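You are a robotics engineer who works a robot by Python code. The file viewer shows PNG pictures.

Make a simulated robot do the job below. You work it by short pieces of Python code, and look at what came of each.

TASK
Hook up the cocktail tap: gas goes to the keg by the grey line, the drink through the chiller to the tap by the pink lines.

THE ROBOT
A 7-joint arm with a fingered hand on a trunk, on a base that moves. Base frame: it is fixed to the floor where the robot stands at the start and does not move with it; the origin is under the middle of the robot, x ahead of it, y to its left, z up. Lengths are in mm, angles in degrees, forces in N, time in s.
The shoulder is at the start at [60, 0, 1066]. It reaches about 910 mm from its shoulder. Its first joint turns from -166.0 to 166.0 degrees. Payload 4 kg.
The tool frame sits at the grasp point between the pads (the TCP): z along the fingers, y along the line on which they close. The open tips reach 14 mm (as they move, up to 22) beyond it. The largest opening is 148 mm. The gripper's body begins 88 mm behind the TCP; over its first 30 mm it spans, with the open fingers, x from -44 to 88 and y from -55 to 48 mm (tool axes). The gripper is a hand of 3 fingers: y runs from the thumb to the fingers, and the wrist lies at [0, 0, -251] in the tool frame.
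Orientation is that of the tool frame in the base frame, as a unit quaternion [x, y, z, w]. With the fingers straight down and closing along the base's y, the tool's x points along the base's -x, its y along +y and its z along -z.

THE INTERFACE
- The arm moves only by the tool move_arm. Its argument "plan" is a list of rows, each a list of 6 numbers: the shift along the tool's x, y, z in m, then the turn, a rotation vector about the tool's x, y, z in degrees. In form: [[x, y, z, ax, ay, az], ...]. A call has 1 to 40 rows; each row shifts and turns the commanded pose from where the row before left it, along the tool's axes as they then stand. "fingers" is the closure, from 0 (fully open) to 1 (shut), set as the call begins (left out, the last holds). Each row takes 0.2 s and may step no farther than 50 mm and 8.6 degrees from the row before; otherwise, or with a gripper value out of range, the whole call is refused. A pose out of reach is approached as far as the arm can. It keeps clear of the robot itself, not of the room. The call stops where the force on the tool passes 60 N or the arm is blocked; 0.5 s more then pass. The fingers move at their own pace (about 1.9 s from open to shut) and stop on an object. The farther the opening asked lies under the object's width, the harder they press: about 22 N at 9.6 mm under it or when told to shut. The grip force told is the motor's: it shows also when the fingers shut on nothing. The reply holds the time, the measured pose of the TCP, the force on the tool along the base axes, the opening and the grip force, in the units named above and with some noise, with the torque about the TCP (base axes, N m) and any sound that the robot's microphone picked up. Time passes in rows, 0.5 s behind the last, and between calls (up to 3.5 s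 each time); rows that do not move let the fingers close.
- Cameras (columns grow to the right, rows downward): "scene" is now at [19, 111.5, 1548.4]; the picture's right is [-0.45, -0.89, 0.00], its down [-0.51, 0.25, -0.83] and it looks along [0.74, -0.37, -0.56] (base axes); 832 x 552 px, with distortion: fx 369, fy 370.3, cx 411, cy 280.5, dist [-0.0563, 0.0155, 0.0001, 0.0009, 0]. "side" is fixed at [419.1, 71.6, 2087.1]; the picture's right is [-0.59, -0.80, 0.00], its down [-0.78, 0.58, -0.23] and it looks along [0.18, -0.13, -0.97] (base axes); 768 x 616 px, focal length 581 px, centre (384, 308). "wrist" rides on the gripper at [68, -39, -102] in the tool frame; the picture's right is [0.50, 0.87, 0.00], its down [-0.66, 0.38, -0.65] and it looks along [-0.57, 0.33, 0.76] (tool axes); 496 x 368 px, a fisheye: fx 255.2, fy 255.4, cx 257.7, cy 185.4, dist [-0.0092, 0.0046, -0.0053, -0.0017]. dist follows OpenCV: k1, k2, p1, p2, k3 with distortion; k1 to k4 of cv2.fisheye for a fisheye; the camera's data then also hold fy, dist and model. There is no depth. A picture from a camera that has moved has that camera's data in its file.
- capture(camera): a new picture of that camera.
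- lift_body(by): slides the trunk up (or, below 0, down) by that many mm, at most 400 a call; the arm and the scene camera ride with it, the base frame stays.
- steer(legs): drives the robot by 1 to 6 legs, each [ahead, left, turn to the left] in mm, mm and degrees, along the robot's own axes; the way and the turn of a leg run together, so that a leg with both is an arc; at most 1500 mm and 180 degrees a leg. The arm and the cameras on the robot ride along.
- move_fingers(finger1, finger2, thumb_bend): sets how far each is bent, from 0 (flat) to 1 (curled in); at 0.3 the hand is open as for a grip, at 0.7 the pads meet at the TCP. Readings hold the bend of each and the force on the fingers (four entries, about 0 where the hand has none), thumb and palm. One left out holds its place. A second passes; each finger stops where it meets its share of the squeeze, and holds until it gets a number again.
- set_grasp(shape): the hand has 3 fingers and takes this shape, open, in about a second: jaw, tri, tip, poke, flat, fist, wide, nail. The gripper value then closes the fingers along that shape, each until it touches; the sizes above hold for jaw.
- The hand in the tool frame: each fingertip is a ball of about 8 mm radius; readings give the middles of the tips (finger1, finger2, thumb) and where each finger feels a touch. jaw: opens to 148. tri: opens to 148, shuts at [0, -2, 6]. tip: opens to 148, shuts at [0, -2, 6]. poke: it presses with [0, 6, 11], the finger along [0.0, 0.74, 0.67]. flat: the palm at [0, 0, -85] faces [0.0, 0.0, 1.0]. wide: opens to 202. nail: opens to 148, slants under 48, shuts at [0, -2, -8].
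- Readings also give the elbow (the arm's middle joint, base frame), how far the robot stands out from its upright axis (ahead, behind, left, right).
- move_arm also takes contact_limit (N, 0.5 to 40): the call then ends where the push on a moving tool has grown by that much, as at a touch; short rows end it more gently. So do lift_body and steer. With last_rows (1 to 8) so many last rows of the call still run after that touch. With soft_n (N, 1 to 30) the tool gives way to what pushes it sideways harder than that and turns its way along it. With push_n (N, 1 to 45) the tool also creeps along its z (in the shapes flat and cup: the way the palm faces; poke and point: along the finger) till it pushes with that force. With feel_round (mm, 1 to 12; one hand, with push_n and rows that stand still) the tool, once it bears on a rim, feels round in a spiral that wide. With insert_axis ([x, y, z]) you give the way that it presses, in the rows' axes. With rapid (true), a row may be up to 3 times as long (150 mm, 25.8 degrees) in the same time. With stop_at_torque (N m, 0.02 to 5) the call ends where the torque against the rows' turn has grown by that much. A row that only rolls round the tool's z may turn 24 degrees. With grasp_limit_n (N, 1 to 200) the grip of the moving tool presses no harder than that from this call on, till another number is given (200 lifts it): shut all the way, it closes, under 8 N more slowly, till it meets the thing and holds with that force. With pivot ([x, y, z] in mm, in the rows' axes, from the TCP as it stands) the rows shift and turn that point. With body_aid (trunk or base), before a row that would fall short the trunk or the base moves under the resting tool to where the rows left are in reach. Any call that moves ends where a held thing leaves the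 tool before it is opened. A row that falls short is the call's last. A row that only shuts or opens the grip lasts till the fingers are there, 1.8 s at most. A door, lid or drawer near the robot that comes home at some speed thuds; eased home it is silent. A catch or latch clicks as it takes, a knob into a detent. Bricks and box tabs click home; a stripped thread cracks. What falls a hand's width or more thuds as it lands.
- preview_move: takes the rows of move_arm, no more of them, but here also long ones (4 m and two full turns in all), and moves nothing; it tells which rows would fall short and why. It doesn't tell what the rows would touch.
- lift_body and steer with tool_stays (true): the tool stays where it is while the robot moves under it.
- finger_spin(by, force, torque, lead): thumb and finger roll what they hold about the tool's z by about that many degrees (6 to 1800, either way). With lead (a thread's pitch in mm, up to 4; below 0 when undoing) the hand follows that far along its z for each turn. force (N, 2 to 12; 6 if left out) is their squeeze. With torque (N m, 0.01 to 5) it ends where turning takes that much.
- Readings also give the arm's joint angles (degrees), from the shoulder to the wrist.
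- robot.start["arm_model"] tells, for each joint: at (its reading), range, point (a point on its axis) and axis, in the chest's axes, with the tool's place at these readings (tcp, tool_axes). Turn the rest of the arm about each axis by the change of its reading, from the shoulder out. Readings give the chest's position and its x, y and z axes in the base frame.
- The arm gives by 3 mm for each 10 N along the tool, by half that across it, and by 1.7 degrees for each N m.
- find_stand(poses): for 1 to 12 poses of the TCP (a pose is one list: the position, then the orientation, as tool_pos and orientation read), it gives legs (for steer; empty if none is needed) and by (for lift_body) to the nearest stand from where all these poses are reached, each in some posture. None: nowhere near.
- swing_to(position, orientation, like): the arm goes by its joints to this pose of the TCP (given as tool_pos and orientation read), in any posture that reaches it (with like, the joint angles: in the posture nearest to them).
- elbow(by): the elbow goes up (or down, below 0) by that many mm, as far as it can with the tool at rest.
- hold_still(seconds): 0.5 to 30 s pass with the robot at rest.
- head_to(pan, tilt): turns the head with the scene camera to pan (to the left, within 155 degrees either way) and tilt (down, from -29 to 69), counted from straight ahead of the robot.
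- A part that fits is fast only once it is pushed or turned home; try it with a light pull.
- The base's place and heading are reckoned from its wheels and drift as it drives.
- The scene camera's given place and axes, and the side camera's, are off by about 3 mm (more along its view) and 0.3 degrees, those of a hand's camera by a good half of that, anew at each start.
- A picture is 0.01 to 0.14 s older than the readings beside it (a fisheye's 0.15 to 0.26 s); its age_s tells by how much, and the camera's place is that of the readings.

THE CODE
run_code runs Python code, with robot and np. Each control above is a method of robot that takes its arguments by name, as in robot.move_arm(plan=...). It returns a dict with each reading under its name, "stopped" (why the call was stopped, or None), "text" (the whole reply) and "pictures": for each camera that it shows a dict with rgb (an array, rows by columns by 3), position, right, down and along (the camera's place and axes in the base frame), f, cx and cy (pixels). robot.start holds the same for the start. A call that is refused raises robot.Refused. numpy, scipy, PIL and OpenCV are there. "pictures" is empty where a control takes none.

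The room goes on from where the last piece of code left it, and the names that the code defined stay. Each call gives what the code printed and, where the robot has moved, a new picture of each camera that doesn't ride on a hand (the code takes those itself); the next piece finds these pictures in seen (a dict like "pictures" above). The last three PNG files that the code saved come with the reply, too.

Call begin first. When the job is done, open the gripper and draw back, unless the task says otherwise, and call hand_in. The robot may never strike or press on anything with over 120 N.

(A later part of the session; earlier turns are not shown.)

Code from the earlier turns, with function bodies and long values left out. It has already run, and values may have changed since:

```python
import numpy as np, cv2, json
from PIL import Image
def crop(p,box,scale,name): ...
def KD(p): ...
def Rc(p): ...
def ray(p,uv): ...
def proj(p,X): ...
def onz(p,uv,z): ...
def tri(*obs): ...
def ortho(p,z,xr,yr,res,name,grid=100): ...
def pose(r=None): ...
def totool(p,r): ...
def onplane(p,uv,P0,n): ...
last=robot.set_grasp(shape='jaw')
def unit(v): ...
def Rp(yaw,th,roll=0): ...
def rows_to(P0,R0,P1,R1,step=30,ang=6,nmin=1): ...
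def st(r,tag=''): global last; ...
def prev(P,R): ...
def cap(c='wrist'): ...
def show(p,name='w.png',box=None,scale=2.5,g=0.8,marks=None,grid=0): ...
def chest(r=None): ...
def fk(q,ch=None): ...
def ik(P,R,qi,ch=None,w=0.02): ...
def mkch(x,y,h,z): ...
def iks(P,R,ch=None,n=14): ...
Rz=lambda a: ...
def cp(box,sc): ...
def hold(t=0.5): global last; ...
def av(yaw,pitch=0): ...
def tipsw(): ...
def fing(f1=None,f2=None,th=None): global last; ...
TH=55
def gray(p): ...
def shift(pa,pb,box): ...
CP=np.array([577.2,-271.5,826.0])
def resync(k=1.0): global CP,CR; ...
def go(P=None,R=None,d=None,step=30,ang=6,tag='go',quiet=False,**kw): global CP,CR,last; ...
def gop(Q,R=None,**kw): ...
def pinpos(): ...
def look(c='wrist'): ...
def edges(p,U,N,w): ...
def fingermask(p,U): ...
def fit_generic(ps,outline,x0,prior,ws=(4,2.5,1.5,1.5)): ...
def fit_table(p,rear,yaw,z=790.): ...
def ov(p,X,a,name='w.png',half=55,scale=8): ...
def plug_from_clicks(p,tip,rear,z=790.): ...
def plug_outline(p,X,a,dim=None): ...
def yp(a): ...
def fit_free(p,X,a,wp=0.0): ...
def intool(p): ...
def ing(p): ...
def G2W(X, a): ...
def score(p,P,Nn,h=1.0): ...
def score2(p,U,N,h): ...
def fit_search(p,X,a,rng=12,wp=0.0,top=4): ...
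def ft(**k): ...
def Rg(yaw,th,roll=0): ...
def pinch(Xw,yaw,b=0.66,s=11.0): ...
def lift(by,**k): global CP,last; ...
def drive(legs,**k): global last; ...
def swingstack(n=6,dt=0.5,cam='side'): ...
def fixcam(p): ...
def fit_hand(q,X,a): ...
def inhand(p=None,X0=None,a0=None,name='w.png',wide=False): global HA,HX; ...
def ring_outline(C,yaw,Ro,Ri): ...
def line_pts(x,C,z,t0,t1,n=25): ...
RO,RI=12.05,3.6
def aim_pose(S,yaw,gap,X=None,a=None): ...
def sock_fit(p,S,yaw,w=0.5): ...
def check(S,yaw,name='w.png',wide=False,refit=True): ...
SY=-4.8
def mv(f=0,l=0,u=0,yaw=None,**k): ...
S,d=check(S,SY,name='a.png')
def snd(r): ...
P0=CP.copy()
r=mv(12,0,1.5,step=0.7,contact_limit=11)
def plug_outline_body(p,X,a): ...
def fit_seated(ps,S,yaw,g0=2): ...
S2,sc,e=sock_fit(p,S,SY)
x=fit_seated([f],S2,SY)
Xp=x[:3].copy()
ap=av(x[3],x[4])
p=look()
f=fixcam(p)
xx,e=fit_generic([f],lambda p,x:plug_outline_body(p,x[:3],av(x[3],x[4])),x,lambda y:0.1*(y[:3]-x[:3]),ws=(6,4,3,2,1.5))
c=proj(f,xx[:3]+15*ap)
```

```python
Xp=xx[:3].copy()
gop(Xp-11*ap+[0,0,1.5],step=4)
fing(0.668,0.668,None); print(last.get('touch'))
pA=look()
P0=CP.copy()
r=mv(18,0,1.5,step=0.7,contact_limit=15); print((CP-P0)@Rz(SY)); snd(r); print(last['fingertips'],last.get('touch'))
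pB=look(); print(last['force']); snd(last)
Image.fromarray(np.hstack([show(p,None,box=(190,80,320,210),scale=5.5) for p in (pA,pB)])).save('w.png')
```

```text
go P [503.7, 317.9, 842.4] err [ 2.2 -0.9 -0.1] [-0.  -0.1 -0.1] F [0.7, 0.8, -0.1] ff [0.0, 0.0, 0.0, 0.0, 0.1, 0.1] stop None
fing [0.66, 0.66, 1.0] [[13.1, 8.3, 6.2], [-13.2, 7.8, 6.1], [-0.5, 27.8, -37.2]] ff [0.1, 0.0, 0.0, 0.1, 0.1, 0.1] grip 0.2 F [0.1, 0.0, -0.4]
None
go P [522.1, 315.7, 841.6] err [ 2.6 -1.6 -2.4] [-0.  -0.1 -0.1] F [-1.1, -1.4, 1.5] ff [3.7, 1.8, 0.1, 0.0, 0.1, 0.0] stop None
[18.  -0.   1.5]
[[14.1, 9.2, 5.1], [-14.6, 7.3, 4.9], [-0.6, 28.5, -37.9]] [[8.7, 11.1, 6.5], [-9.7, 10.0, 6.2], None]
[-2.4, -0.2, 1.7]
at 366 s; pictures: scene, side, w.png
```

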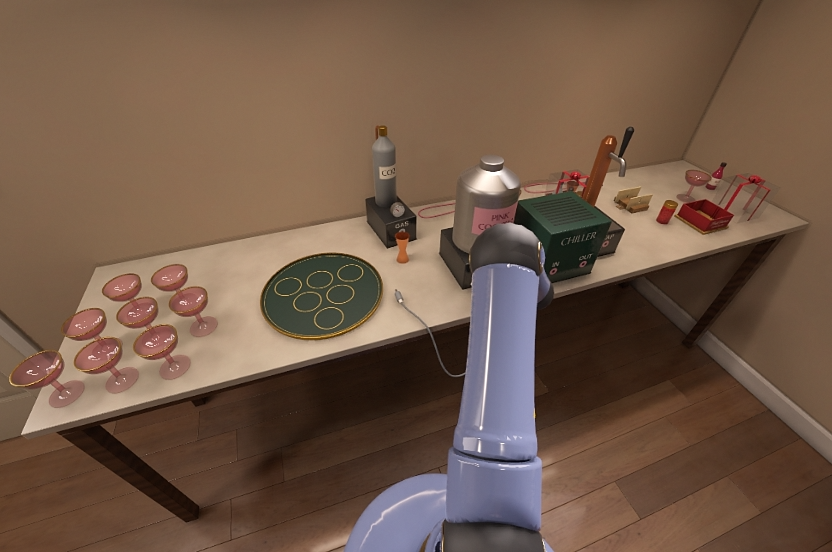

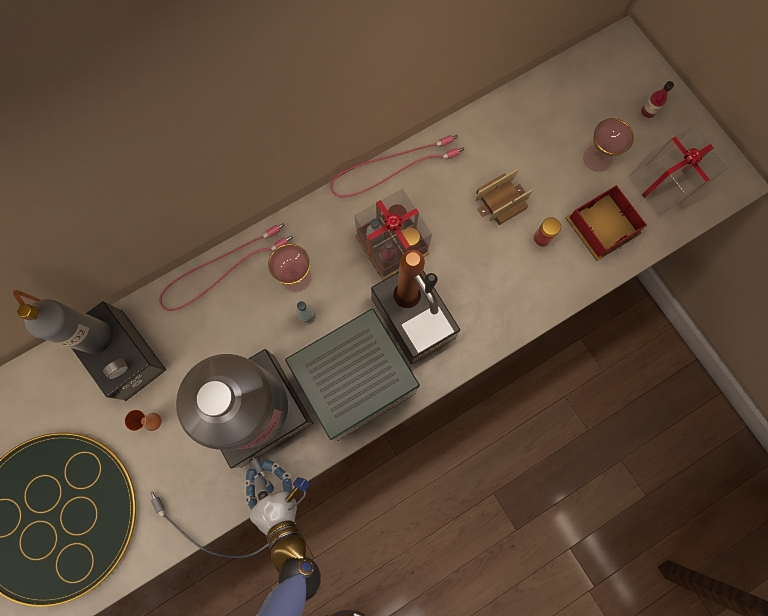

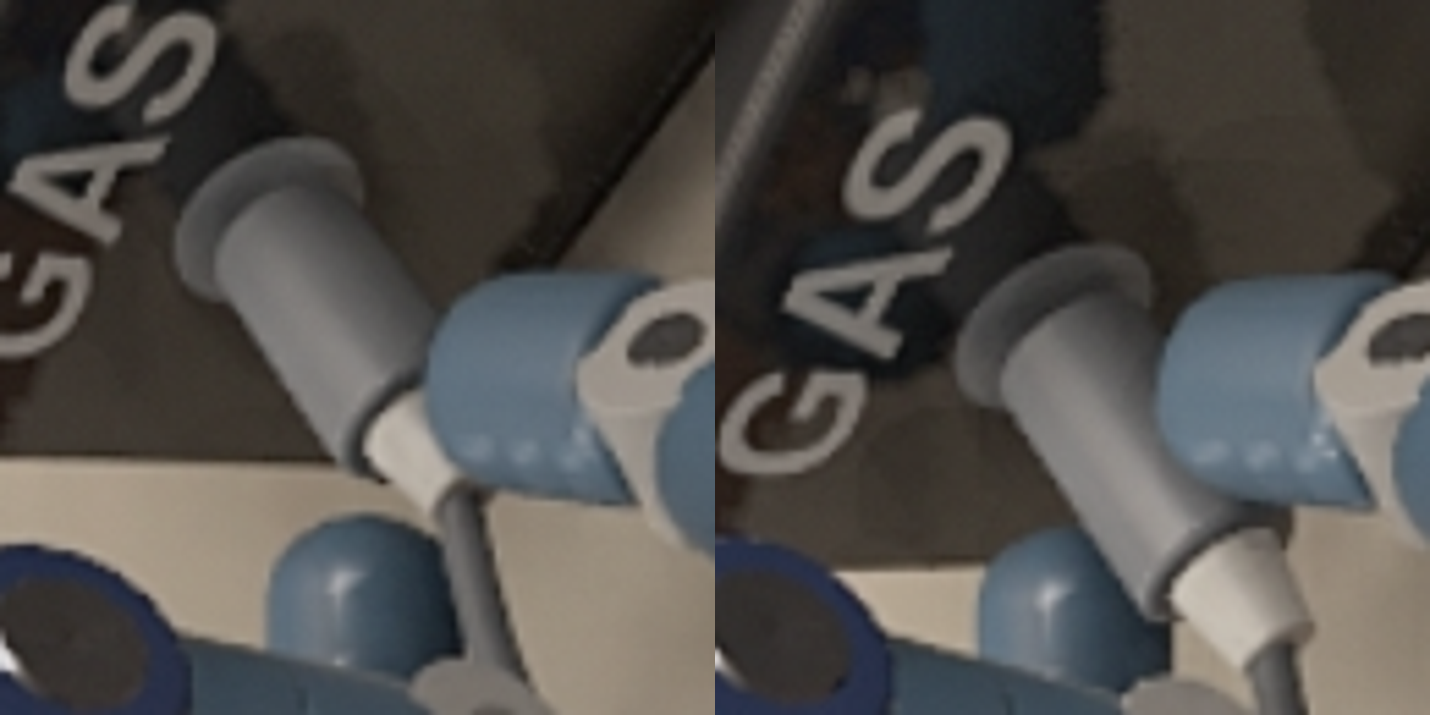

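```python
fing(0.61,0.61,None)
mv(-17,0,-2,step=4)
fing(0.71,0.71,None); print(last.get('touch'))
pA=look()
P0=CP.copy()
r=mv(14,0,1.5,step=0.6,contact_limit=15); print((CP-P0)@Rz(SY)); snd(r); print(last['fingertips'],last.get('touch'))
pB=look(); print(last['force']); snd(last)
Image.fromarray(np.hstack([show(p,None,box=(190,80,320,210),scale=5.5) for p in (pA,pB)])).save('w.png')
```

```text
fing [0.61, 0.61, 1.0] [[21.1, 12.5, 6.9], [-21.6, 12.8, 5.4], [0.3, 28.0, -38.4]] ff [0.1, 0.0, 0.0, 0.0, 0.1, 0.0] grip 0.0 F [0.5, 0.1, -0.5]
go P [505.6, 318.2, 841.0] err [ 3.1 -0.5 -1. ] [ 0.1 -0.1 -0.1] F [0.3, 0.5, -0.3] ff [0.1, 0.0, 0.0, 0.1, 0.0, 0.0] stop None
fing [0.69, 0.67, 1.0] [[9.0, 4.7, 6.5], [-10.6, 4.3, 7.7], [-1.3, 27.5, -40.3]] ff [8.2, 7.9, 0.0, 0.0, 0.0, 0.0] grip 8.3 F [-4.1, -0.6, -0.3]
[[4.0, 4.6, 10.0], [-6.2, 4.1, 10.3], None]
go P [509.8, 316.3, 838.8] err [-6.7 -1.3 -4.7] [-0.2  0.5 -0.1] F [-7.9, 0.4, -2.4] ff [7.5, 10.3, 0.0, 0.1, 0.0, 0.0] stop stopped in row 24: the force on the tool changed by as much as was asked; the commanded pose now lies on the row's line, as far along as the tool got
[ 7.4 -1.8 -3.2]
SOUND ['heard: snap']
[[9.9, 4.4, 6.4], [-11.3, 3.8, 7.3], [0.2, 28.1, -40.9]] [[5.9, 4.6, 10.8], [-6.9, 4.5, 10.7], None]
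[-6.8, 1.5, -2.4]
at 377 s; pictures: scene, side, w.png
```

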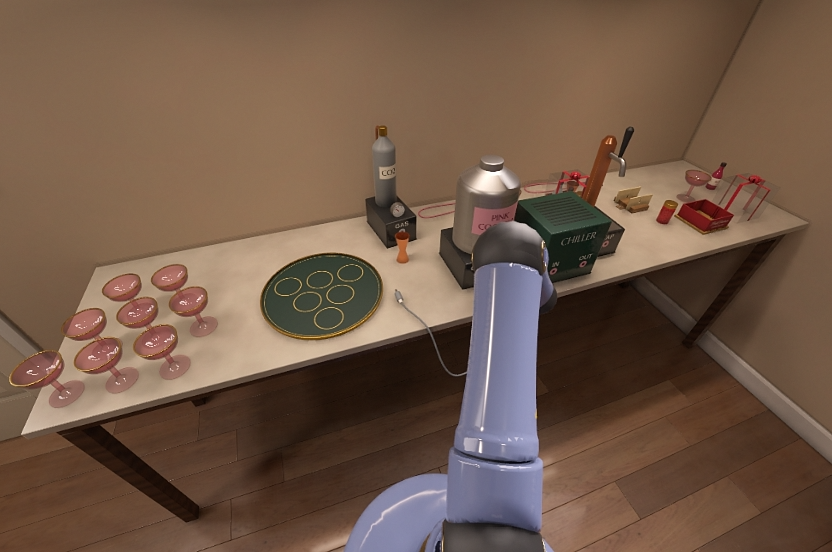

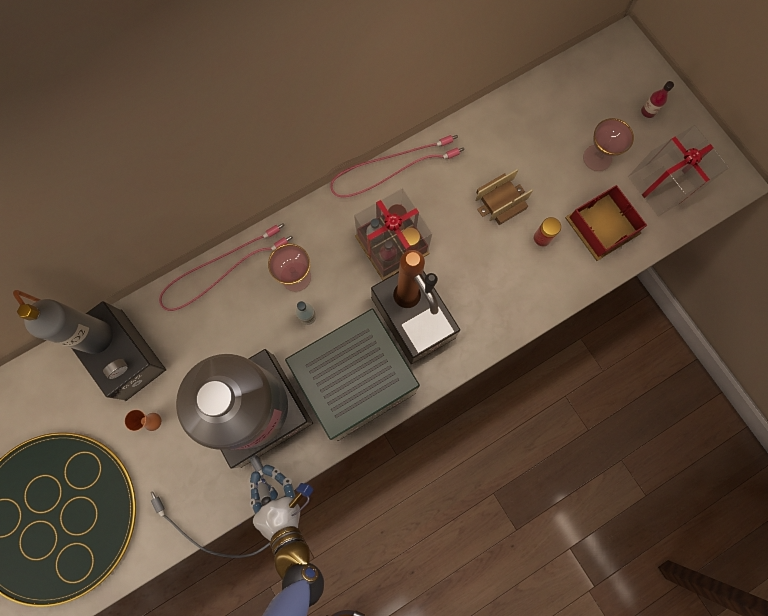

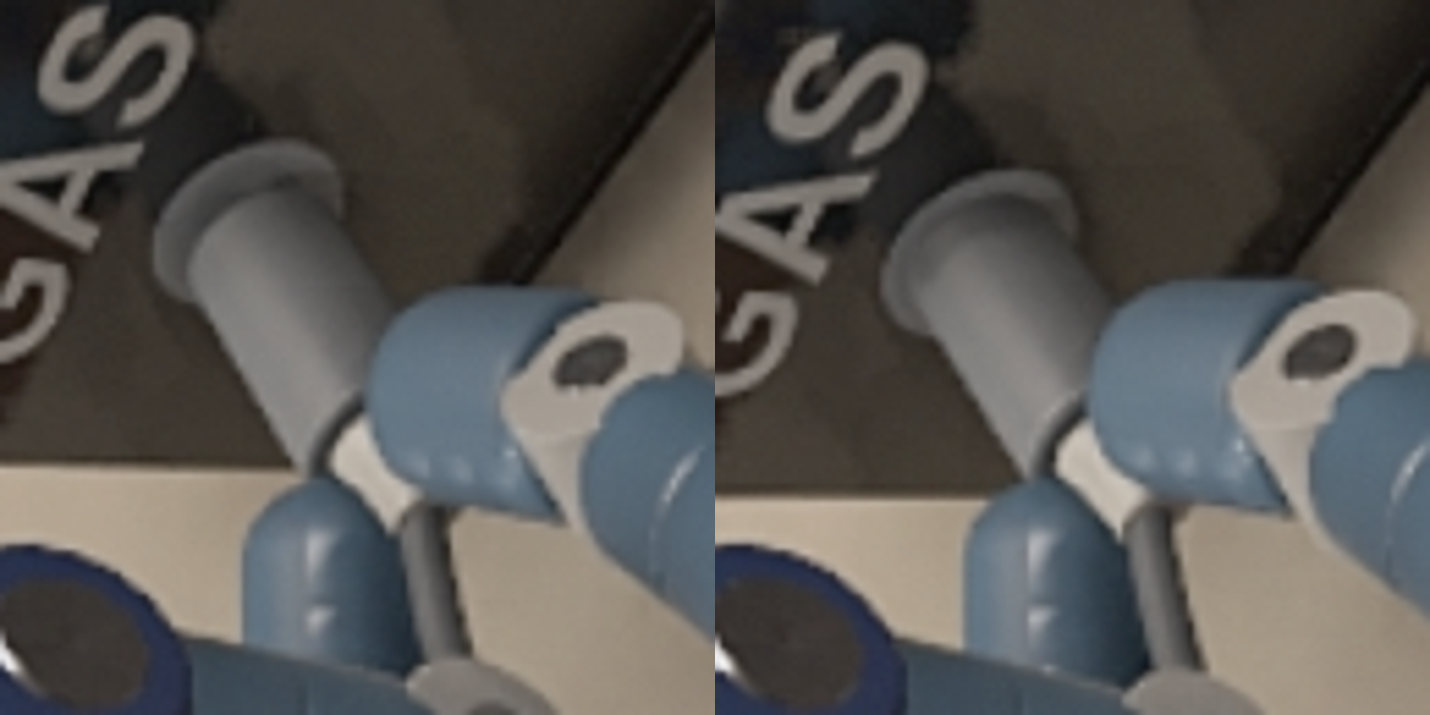

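```python
def sync(n=1):
    hold(); resync(0.5)
fing(0.61,0.61,None); sync()
mv(14,0,1,step=3)
fing(0.664,0.664,None)
r=mv(-5,step=0.5,contact_limit=3); snd(r)
fing(0.6,0.6,None)
mv(-22,0,14,step=6)
p=look(); show(p,'w.png',box=(170,60,310,200),scale=6)
mv(-40,0,60,step=15)
```

```text
fing [0.61, 0.61, 1.0] [[21.2, 12.4, 5.8], [-20.6, 11.9, 6.3], [0.7, 27.9, -37.6]] ff [0.0, 0.1, 0.0, 0.0, 0.0, 0.1] grip 0.1 F [0.5, -0.1, 0.4]
go P [527.2, 316.4, 841.4] err [ 2.3  0.6 -0.2] [ 0.  -0.1 -0. ] F [0.0, 0.6, 0.1] ff [0.1, 0.0, 0.0, 0.0, 0.0, 0.1] stop None
fing [0.65, 0.66, 1.0] [[15.1, 9.1, 7.7], [-14.0, 7.3, 6.0], [0.7, 27.9, -37.6]] ff [7.1, 5.0, 0.0, 0.0, 0.0, 0.1] grip 5.8 F [-2.1, -1.3, 0.4]
go P [526.8, 316.1, 840.8] err [ 6.9 -0.1 -0.9] [ 0.  -0.2 -0.1] F [0.2, -0.9, 0.1] ff [6.2, 5.5, 0.0, 0.0, 0.0, 0.0] stop stopped in row 6: the force on the tool changed by as much as was asked; the commanded pose now lies on the row's line, as far along as the tool got
fing [0.6, 0.6, 0.99] [[23.6, 13.3, 5.8], [-22.8, 12.5, 5.9], [0.7, 27.9, -37.6]] ff [0.0, 0.0, 0.1, 0.0, 0.0, 0.0] grip 0.0 F [-0.1, 0.4, -0.9]
go P [503.4, 318.9, 856.3] err [-1.5  1.   1.5] [ 0. -0.  0.] F [-1.1, 0.0, -0.3] ff [0.0, 0.0, 0.1, 0.1, 0.1, 0.1] stop None
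go P [462.7, 319.5, 916.7] err [-2.3 -1.8  1.9] [-0.2 -0.1  0.1] F [-1.0, 0.6, 0.1] ff [0.0, 0.0, 0.0, 0.0, 0.0, 0.0] stop None
at 389 s; pictures: scene, side, w.png
```

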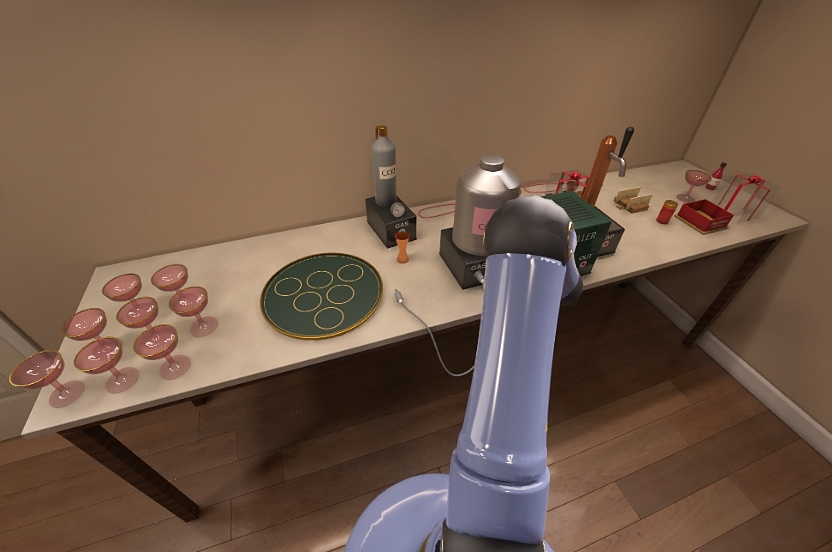

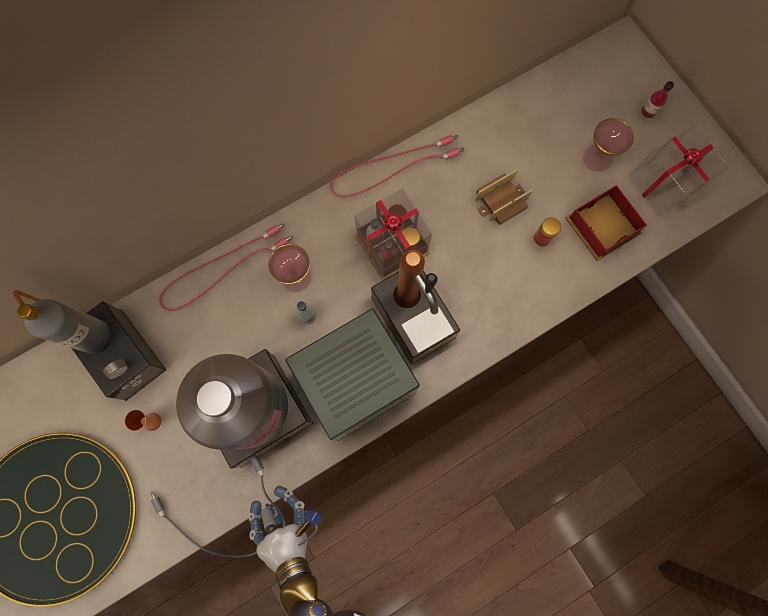

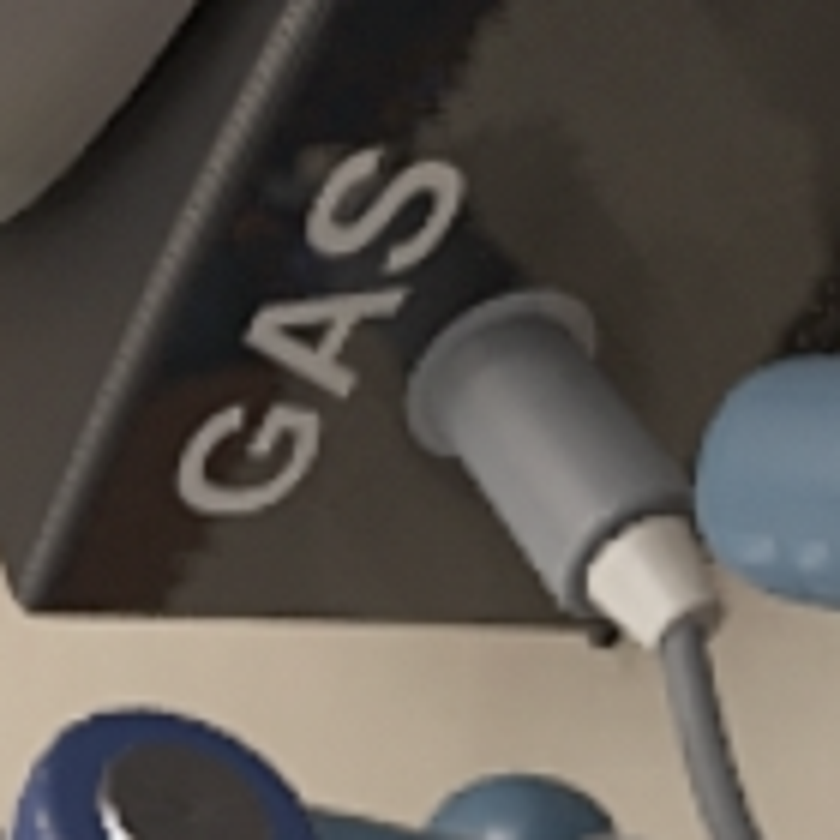

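```python
sync()
go([420,450,1060],Rg(20,30)); print(last['joint angles'])
st(robot.set_grasp(shape='jaw')); 
drive([[240,0,0]])
robot.head_to(pan=-20,tilt=48)
prev([762,458,960],Rg(30,0)); prev([762,458,850],Rg(30,0))
```

```text
go P [416.5, 449.8, 1058.5] err [-3.5 -0.2 -1.5] [-0.1 -0.5  0.1] F [-0.5, 0.5, 0.1] ff [0.1, 0.0, 0.1, 0.1, 0.1, 0.0] stop None
[11.8, 20.1, -36.1, 94.5, 44.9, 61.9, 96.5]
 P [416.5, 450.3, 1058.4] F [-0.1, 0.3, 0.3] T [-0.02, 0.0, -0.02] ff [0.0, 0.0, 0.1, 0.1, 0.0, 0.0] stop None
base [132.9, 693.5, 0.7] tool [661.2, 453.1, 1059.4] stop None ff [0.0, 0.0, 0.0, 0.0, 0.1, 0.0]
every row is in reach
fingertips at the last pose, as now bent (base frame): [[762.0, 375.0, 955.0], [691.0, 498.0, 953.0], [833.0, 498.0, 953.0]]
every row is in reach
fingertips at the last pose, as now bent (base frame): [[762.0, 375.0, 845.0], [691.0, 498.0, 843.0], [833.0, 498.0, 843.0]]
at 396 s; pictures: scene, side
```

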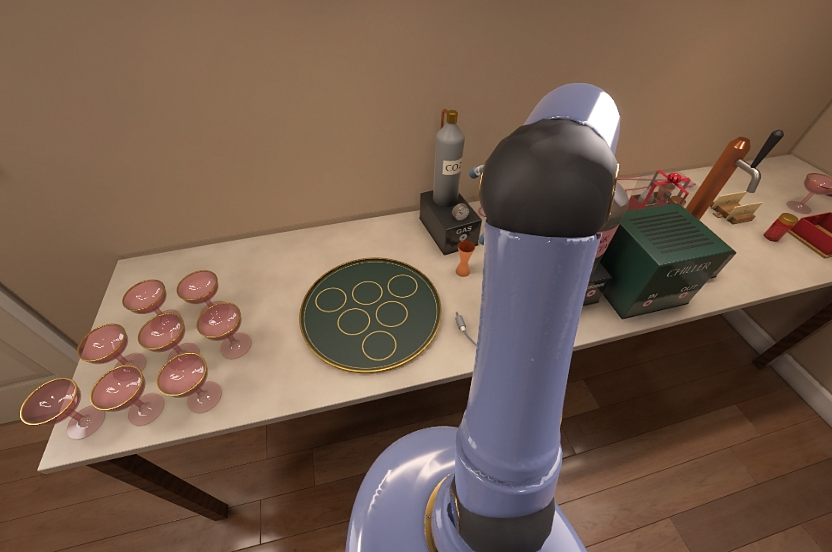

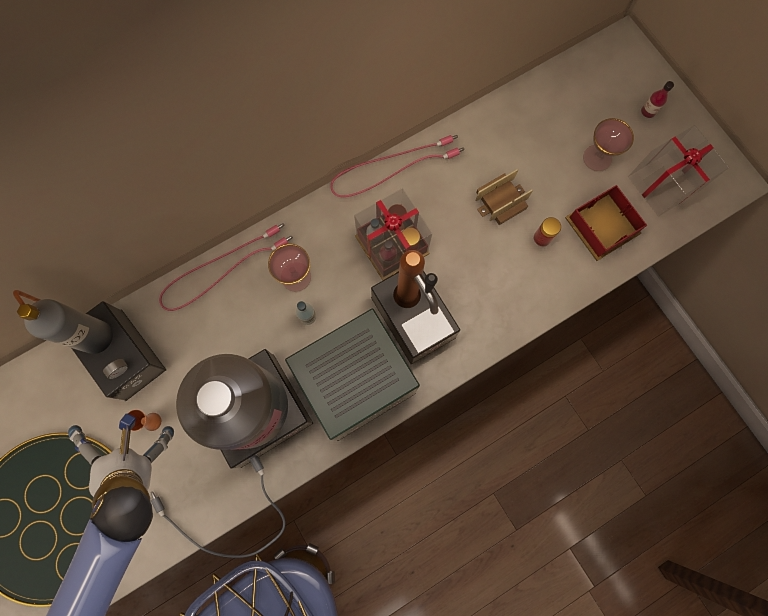

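```python
robot.move_arm(plan=[[0,0,0,0,0,0]]*4,fingers=0.5); hold(); print(last['fingertips'],last['opening']); sync()
go([720,500,950],Rg(30,0)); sync(); j1=fixcam(look())
go([760,462,915]); sync(); j2=fixcam(look()); print(last['joint angles'])
show(j1,'a.png',scale=2,grid=50,marks=proj(j1,[[761.8,454.7,873],[761.8,454.7,781]])); show(j2,'w.png',scale=2,grid=50,marks=proj(j2,[[761.8,454.7,873],[761.8,454.7,781]]))
```

```text
[[38.2, 22.3, 5.2], [-39.7, 22.9, 5.8], [0.1, -45.1, 5.3]] 73.8
go P [719.6, 498.0, 949.3] err [-0.4 -2.  -0.7] [-0.2 -0.1 -0. ] F [-0.1, -1.1, 0.4] ff [0.0, 0.1, 0.1, 0.1, 0.0, 0.1] stop None
go P [761.7, 463.5, 911.8] err [ 1.7  1.5 -3.2] [-0.1 -0.1 -0.1] F [0.2, -0.1, 0.1] ff [0.0, 0.0, 0.0, 0.1, 0.0, 0.1] stop None
[8.2, 56.7, -34.4, 54.1, 28.9, 76.1, 114.8]
at 404 s; pictures: scene, side, a.png, w.png
```

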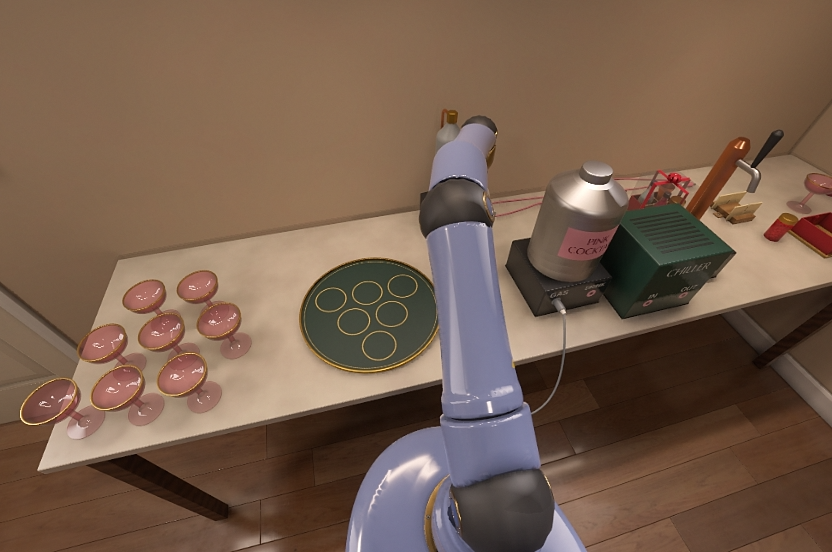

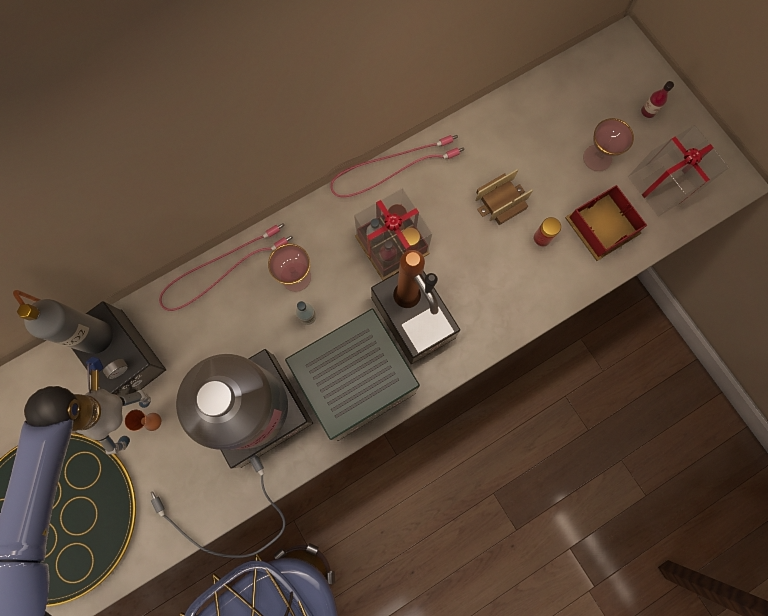

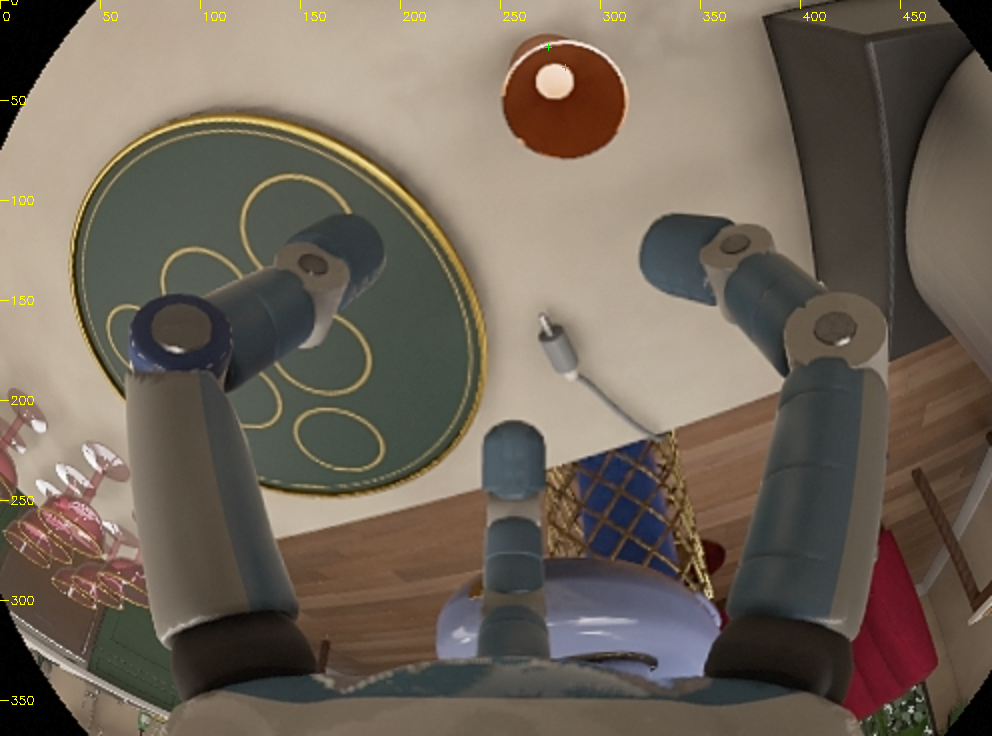

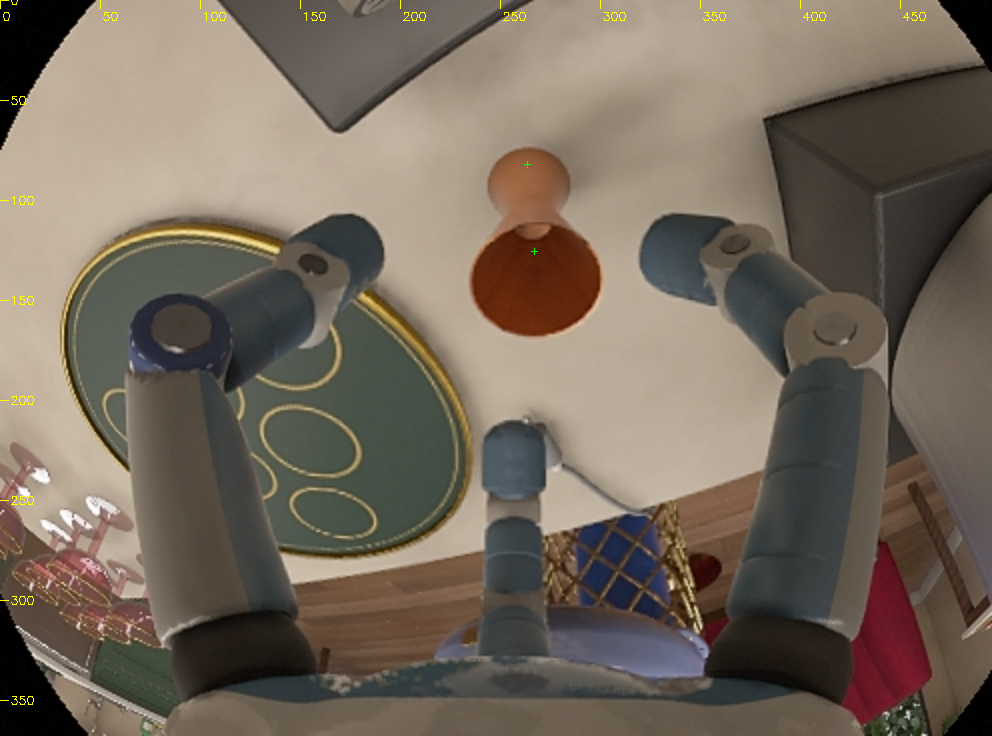

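```python
def hcirc(C,R):
    an=np.radians(np.arange(0,360,10)); E=np.stack([np.cos(an),np.sin(an),0*an],1); return C+R*E,E
C0,e=tri((j1,(282.5,49.5)),(j2,(268,139.5))); print(C0,e)
xj,e=fit_generic([j1,j2],lambda p,x:hcirc(x[:3],x[3]),np.r_[C0,22],lambda x:[]); print(xj,e)
print(onz(j2,(264.5,93),781))
print('tray ring',tri((j1,(149,110)),(j2,(141,171))), onz(j1,(149,110),785))
```

```text
[750.4 460.2 869.2] [0.1 0.1]
[749.8 460.8 870.2  21.5] 0.2409025499414592
[751.1 459.6 781. ]
tray ring (array([758.2, 608.8, 812.9]), array([0.5, 0.5])) [755.2 626.6 785. ]
at 404 s; pictures: none, as the robot has not moved
```

```python
JP=np.array([750.2,460.4,858.])
go(JP+[0,0,45],step=10); go(JP,step=6,contact_limit=4)
r=robot.move_arm(plan=[[0,0,0,0,0,0]]*10,fingers=1.0,grasp_limit_n=7); st(r); print(r['opening'],r['fingertips'],r['gripper_force'])
go(d=[0,0,35],step=5); print(last['opening'])
show(look(),'w.png',scale=2)
```

```text
go P [750.2, 461.2, 903.2] err [0.  0.8 0.2] [-0.1 -0.  -0. ] F [0.1, 0.2, -0.1] ff [0.1, 0.1, 0.0, 0.0, 0.1, 0.1] stop None
go P [750.3, 461.1, 859.3] err [0.1 0.7 1.3] [-0.1 -0.  -0. ] F [-0.7, -0.4, 0.1] ff [0.1, 0.1, 0.0, 0.1, 0.0, 0.1] stop None
 P [750.1, 461.1, 859.4] F [-0.3, -0.6, 1.2] T [0.0, 0.04, -0.04] ff [5.0, 4.5, 0.0, 0.0, 4.3, 0.0] stop None
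29.5 [[20.5, 11.0, 6.1], [-20.7, 13.0, 5.9], [-0.2, -21.2, 6.1]] 4.7
go P [751.3, 460.9, 895.1] err [1.1 0.5 2.1] [-0.2 -0.1 -0. ] F [-0.5, 0.2, -0.8] ff [4.9, 4.3, 0.1, 0.1, 4.5, 0.0] stop None
29.6
at 413 s; pictures: scene, side, w.png
```

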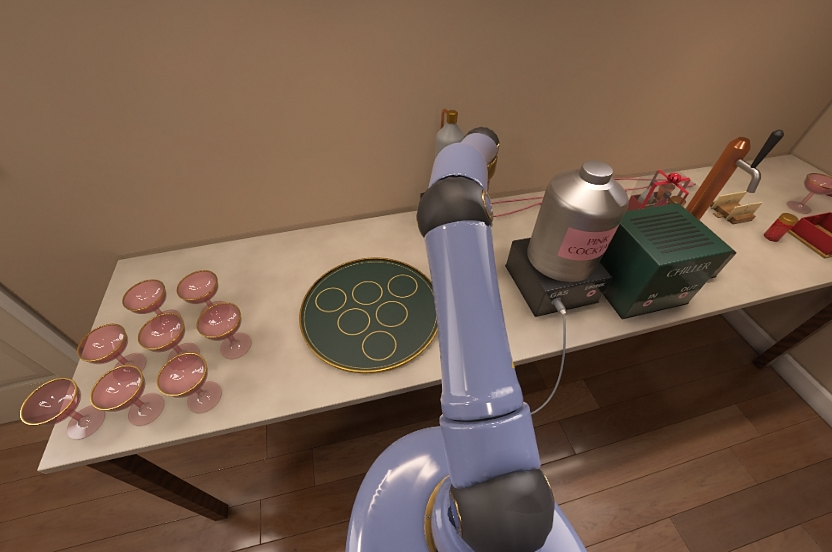

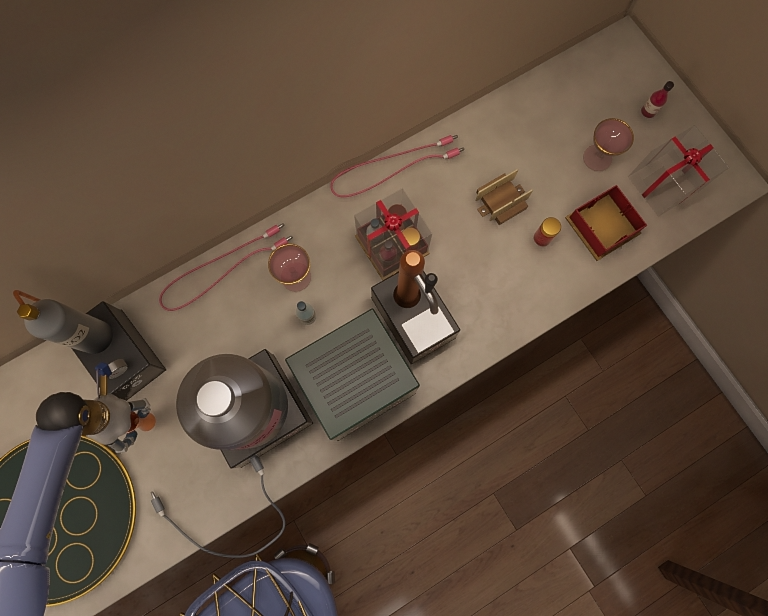

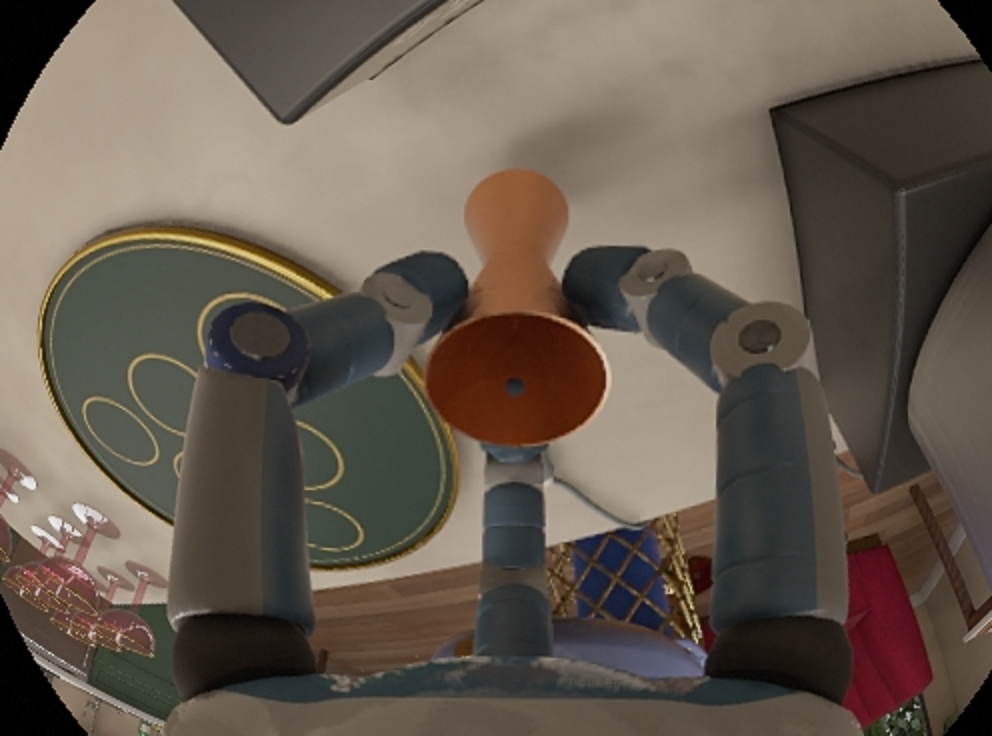

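```python
go([748,632,893],step=12)
go([748,632,872],step=5)
r=go([748,632,852],step=0.8,contact_limit=2); snd(r); JT=CP.copy(); print(JT)
r=robot.move_arm(plan=[[0,0,0,0,0,0]]*8,fingers=0.5); st(r); snd(r)
go(d=[0,0,70],step=10); show(look(),'w.png',scale=2)
```

```text
go P [747.4, 632.4, 895.0] err [-0.6  0.4  2. ] [-0.2 -0.1 -0. ] F [1.0, -0.1, 0.4] ff [4.3, 3.8, 0.0, 0.0, 4.2, 0.1] stop None
go P [747.2, 632.7, 873.1] err [-0.8  0.7  1.1] [-0.1 -0.  -0. ] F [0.8, 0.4, 0.0] ff [4.3, 4.1, 0.0, 0.0, 4.5, 0.0] stop None
go P [749.4, 632.0, 864.1] err [ 1.4  0.  12.1] [-0.1 -0.  -0. ] F [0.9, -0.3, 0.4] ff [4.7, 3.8, 0.1, 0.0, 4.3, 0.0] stop stopped in row 14: the force on the tool changed by as much as was asked; the commanded pose now lies on the row's line, as far along as the tool got
[749.4 632.  864.1]
 P [749.4, 632.0, 863.8] F [0.1, 0.5, 0.3] T [0.0, 0.03, -0.05] ff [0.1, 0.1, 0.0, 0.1, 0.0, 0.0] stop None
go P [747.3, 631.7, 932.5] err [-2.1 -0.3 -1.6] [-0.2 -0.  -0. ] F [-0.3, -0.4, -0.3] ff [0.0, 0.1, 0.0, 0.0, 0.0, 0.0] stop None
at 426 s; pictures: scene, side, w.png
```

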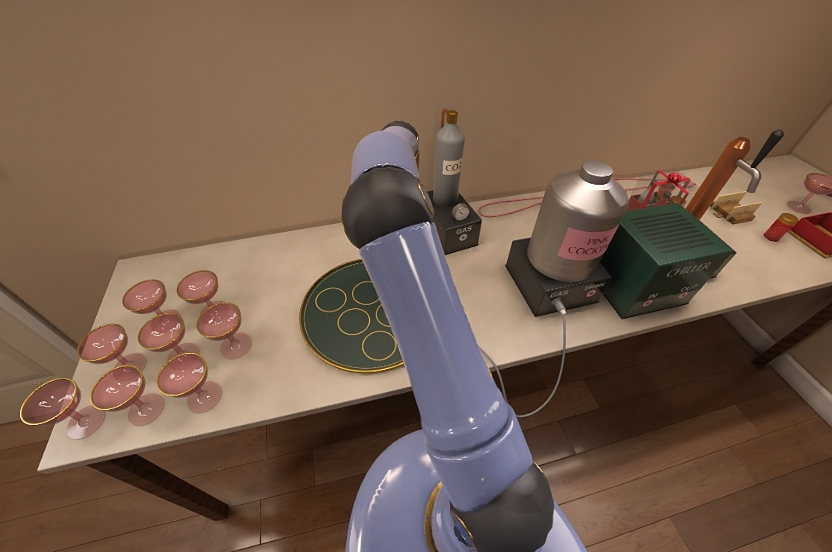

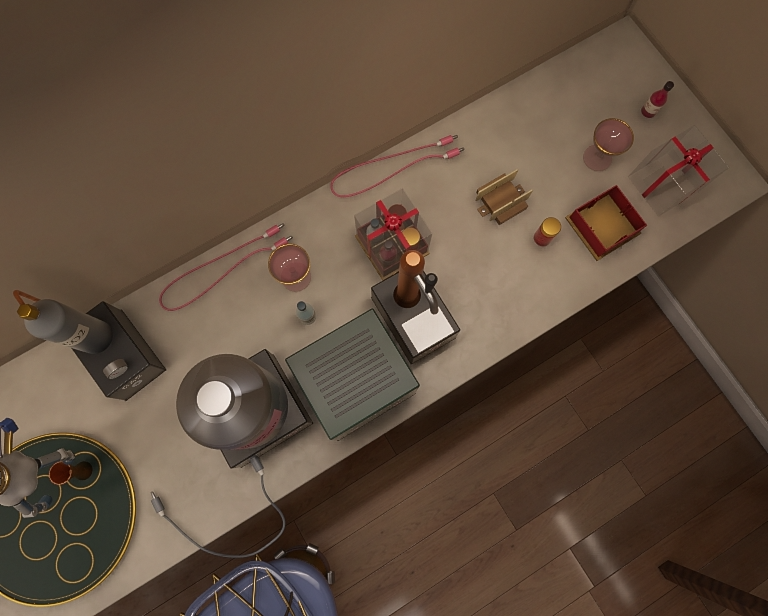

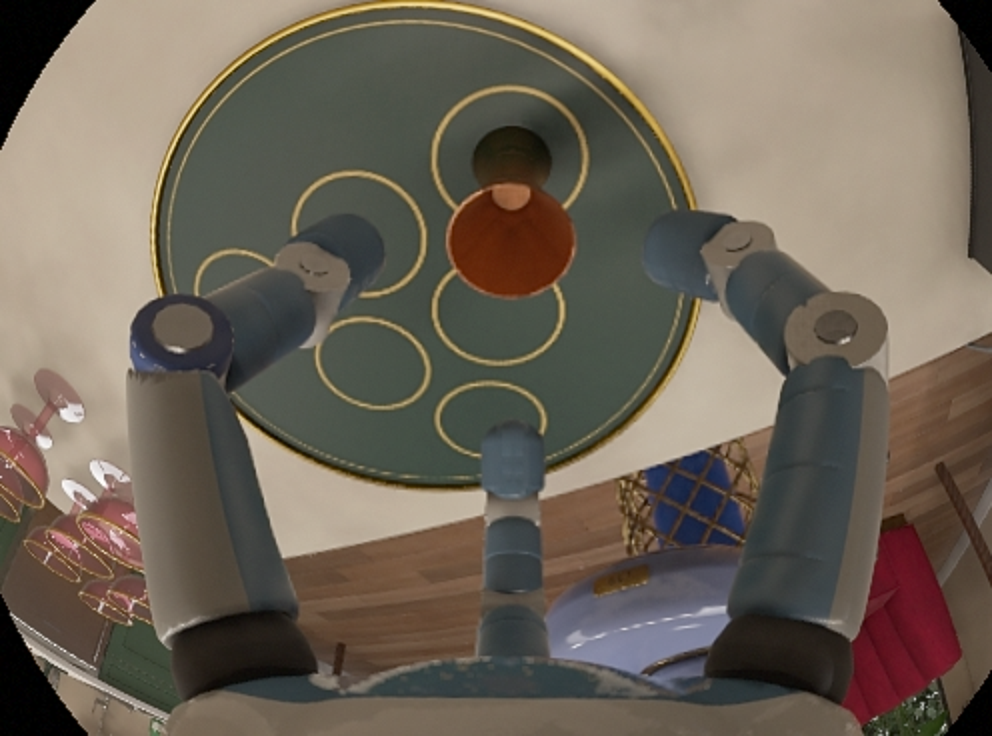

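```python
sync()
robot.move_arm(plan=[[0,0,0,0,0,0]],grasp_limit_n=200)
go([690,500,960],Rg(10,25)); 
fing(0.55,0.55,None); fing(None,None,1.0); fing(0.61,0.61,None)
X2,y2=plug_from_clicks(j1,(272,158.5),(283,184))
gop([730,470,880],Rg(0,48)); sync(); g1=fixcam(look()); print(last['joint angles'])
gop([765,425,850],Rg(0,48)); g2=fixcam(look())
gop([770,455,835],Rg(0,48)); g3=fixcam(look()); print(last['joint angles'])
Image.fromarray(np.hstack([show(p,None,box=(150,0,350,200),scale=2.6,grid=20,marks=proj(p,[824,428,829.5])) for p in (g1,g2,g3)])).save('a.png')
```

```text
go P [689.2, 500.5, 961.7] err [-0.8  0.5  1.7] [-0.1  0.3  0.3] F [0.0, -0.7, 0.1] ff [0.0, 0.1, 0.1, 0.1, 0.0, 0.0] stop None
fing [0.55, 0.55, 0.5] [[31.2, 18.0, 6.2], [-31.7, 18.3, 6.4], [0.4, -44.7, 6.2]] ff [0.1, 0.1, 0.0, 0.1, 0.0, 0.0] grip 0.0 F [-0.4, 0.0, -0.3]
fing [0.55, 0.55, 1.0] [[31.2, 18.0, 6.2], [-31.7, 18.3, 6.4], [-0.3, 26.2, -36.0]] ff [0.0, 0.0, 0.0, 0.1, 0.0, 0.0] grip 0.0 F [0.2, 0.3, 0.3]
fing [0.61, 0.61, 1.0] [[20.9, 11.6, 6.1], [-21.2, 11.6, 5.7], [0.4, 27.7, -38.2]] ff [0.0, 0.0, 0.0, 0.1, 0.0, 0.1] grip 0.1 F [-0.6, 0.3, -1.3]
click [578.4 540.6 790. ] -8.6 fit [577.4 539.2 790. ] -4.8 0.34
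go P [731.0, 469.9, 891.0] err [-0.7 -0.1  0.1] [0.2 0.2 0.1] F [0.4, -0.2, -0.1] ff [0.0, 0.0, 0.1, 0.1, 0.0, 0.1] stop None
[21.5, 33.4, -14.6, 115.1, 111.9, 32.3, 47.4]
go P [765.7, 424.4, 860.3] err [-1.  -0.6 -0.6] [0.3 0.3 0.2] F [0.3, 0.2, 0.2] ff [0.0, 0.1, 0.0, 0.0, 0.1, 0.1] stop None
go P [771.5, 455.1, 845.6] err [-0.2  0.1 -0.3] [0.3 0.2 0. ] F [-0.3, -0.1, 0.3] ff [0.0, 0.0, 0.0, 0.0, 0.0, 0.1] stop None
[22.1, 44.1, -13.2, 104.9, 114.9, 32.3, 46.7]
at 439 s; pictures: scene, side, a.png
```

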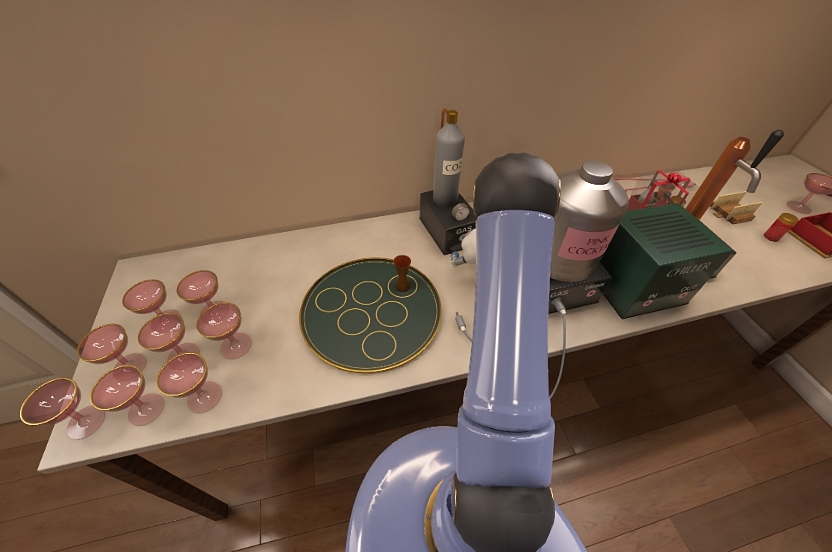

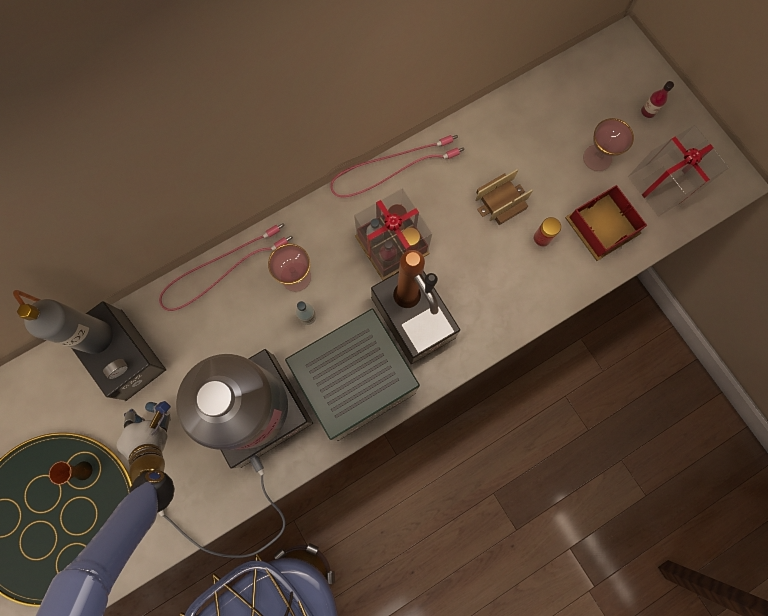

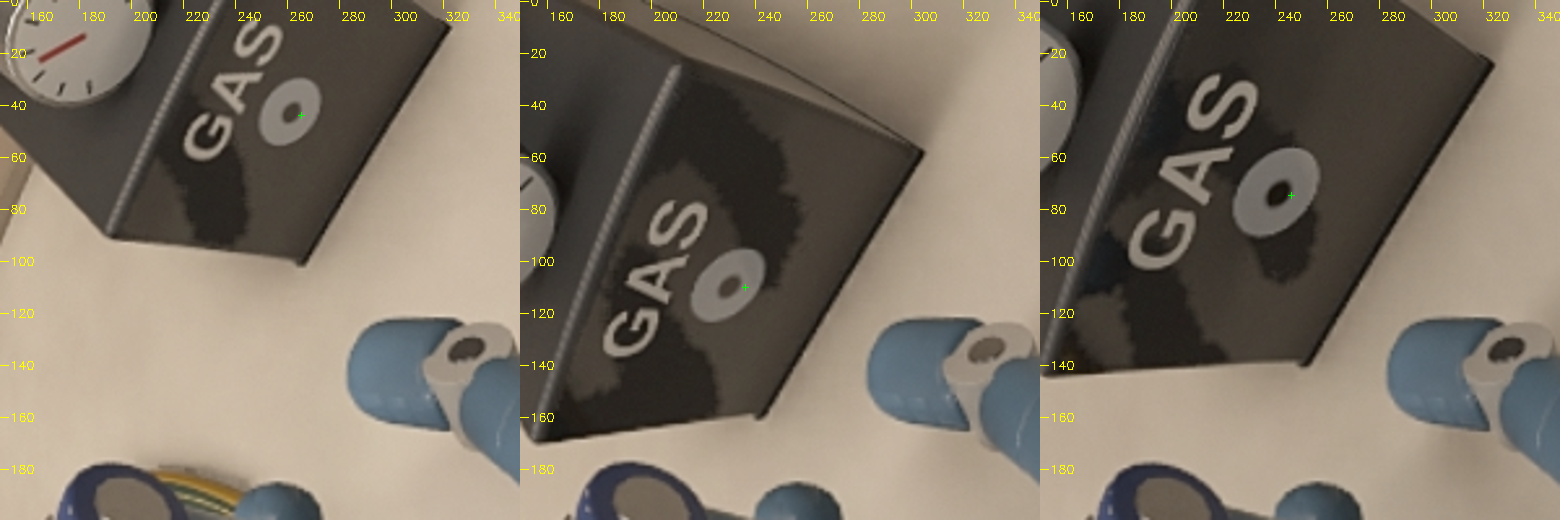

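```python
def survey(ps,uvs,yaw0,span=(-40,40)):
    C0,e=tri(*zip(ps,uvs)); 
    x,e2=fit_generic(ps,lambda p,x:ring_outline(x[:3],x[3],RO,RI),np.r_[C0,yaw0],lambda x:[]); print('ring',C0,e,x,round(e2,2))
    ys=[]
    for f in ps:
        y,e=fit_generic([f],lambda p,y:line_pts(y,x[:3],781,*span),[0,x[3]],lambda x:[],ws=(6,3,2)); print(' edge',y,round(e,2)); ys.append(y[1])
    return x[:3],float(np.median(ys))
SG,YG=survey([g1,g2,g3],[(261,42.3),(229.6,109.3),(240.5,73.3)],2); print(SG,YG)
gop([720,480,900])
drive([[-80,0,0]])
gop(X2+[5,0,45],Rg(y2,TH)); sync(); print(last['joint angles'])
p=look(); X,a=inhand(p,X0=np.array([-5,0,-45.]),a0=av(0)); Xw,aw=G2W(X,a); print(Xw,yp(aw))
```

```text
ring [824.1 428.1 835.2] [0.1 0.5 0.5] [824.5 428.5 834.    1.9] 0.26
 edge [3.6 3.1] 0.01
 edge [4.2 3.3] 0.0
 edge [2.9 3.3] 0.01
[824.5 428.5 834. ] 3.253795445342494
go P [722.3, 481.2, 909.1] err [ 0.6  1.2 -1.8] [0.2 0.2 0.2] F [-0.3, -0.2, 0.5] ff [0.1, 0.1, 0.0, 0.1, 0.0, 0.0] stop None
base [55.1, 694.2, 1.1] tool [642.4, 481.1, 908.3] stop None ff [0.0, 0.0, 0.1, 0.0, 0.0, 0.0]
go P [583.0, 539.9, 848.4] err [0.2 0.7 2.4] [-0.1 -0.2  0. ] F [-0.1, 0.0, 0.0] ff [0.0, 0.0, 0.1, 0.1, 0.0, 0.0] stop None
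[11.3, 35.5, -18.1, 138.5, 151.1, 52.7, 15.5]
t 443.8 in hand: rear [ -2.9   2.1 -52.5] yaw,pitch [-3.   3.9] tip [ 39.9  -0.1 -49.6] res 0.022 score 0.85 ff [0.0, 0.0]
[579.6 542.2 783.2] [-7.8  3.8]
at 444 s; pictures: scene, side, w.png
```

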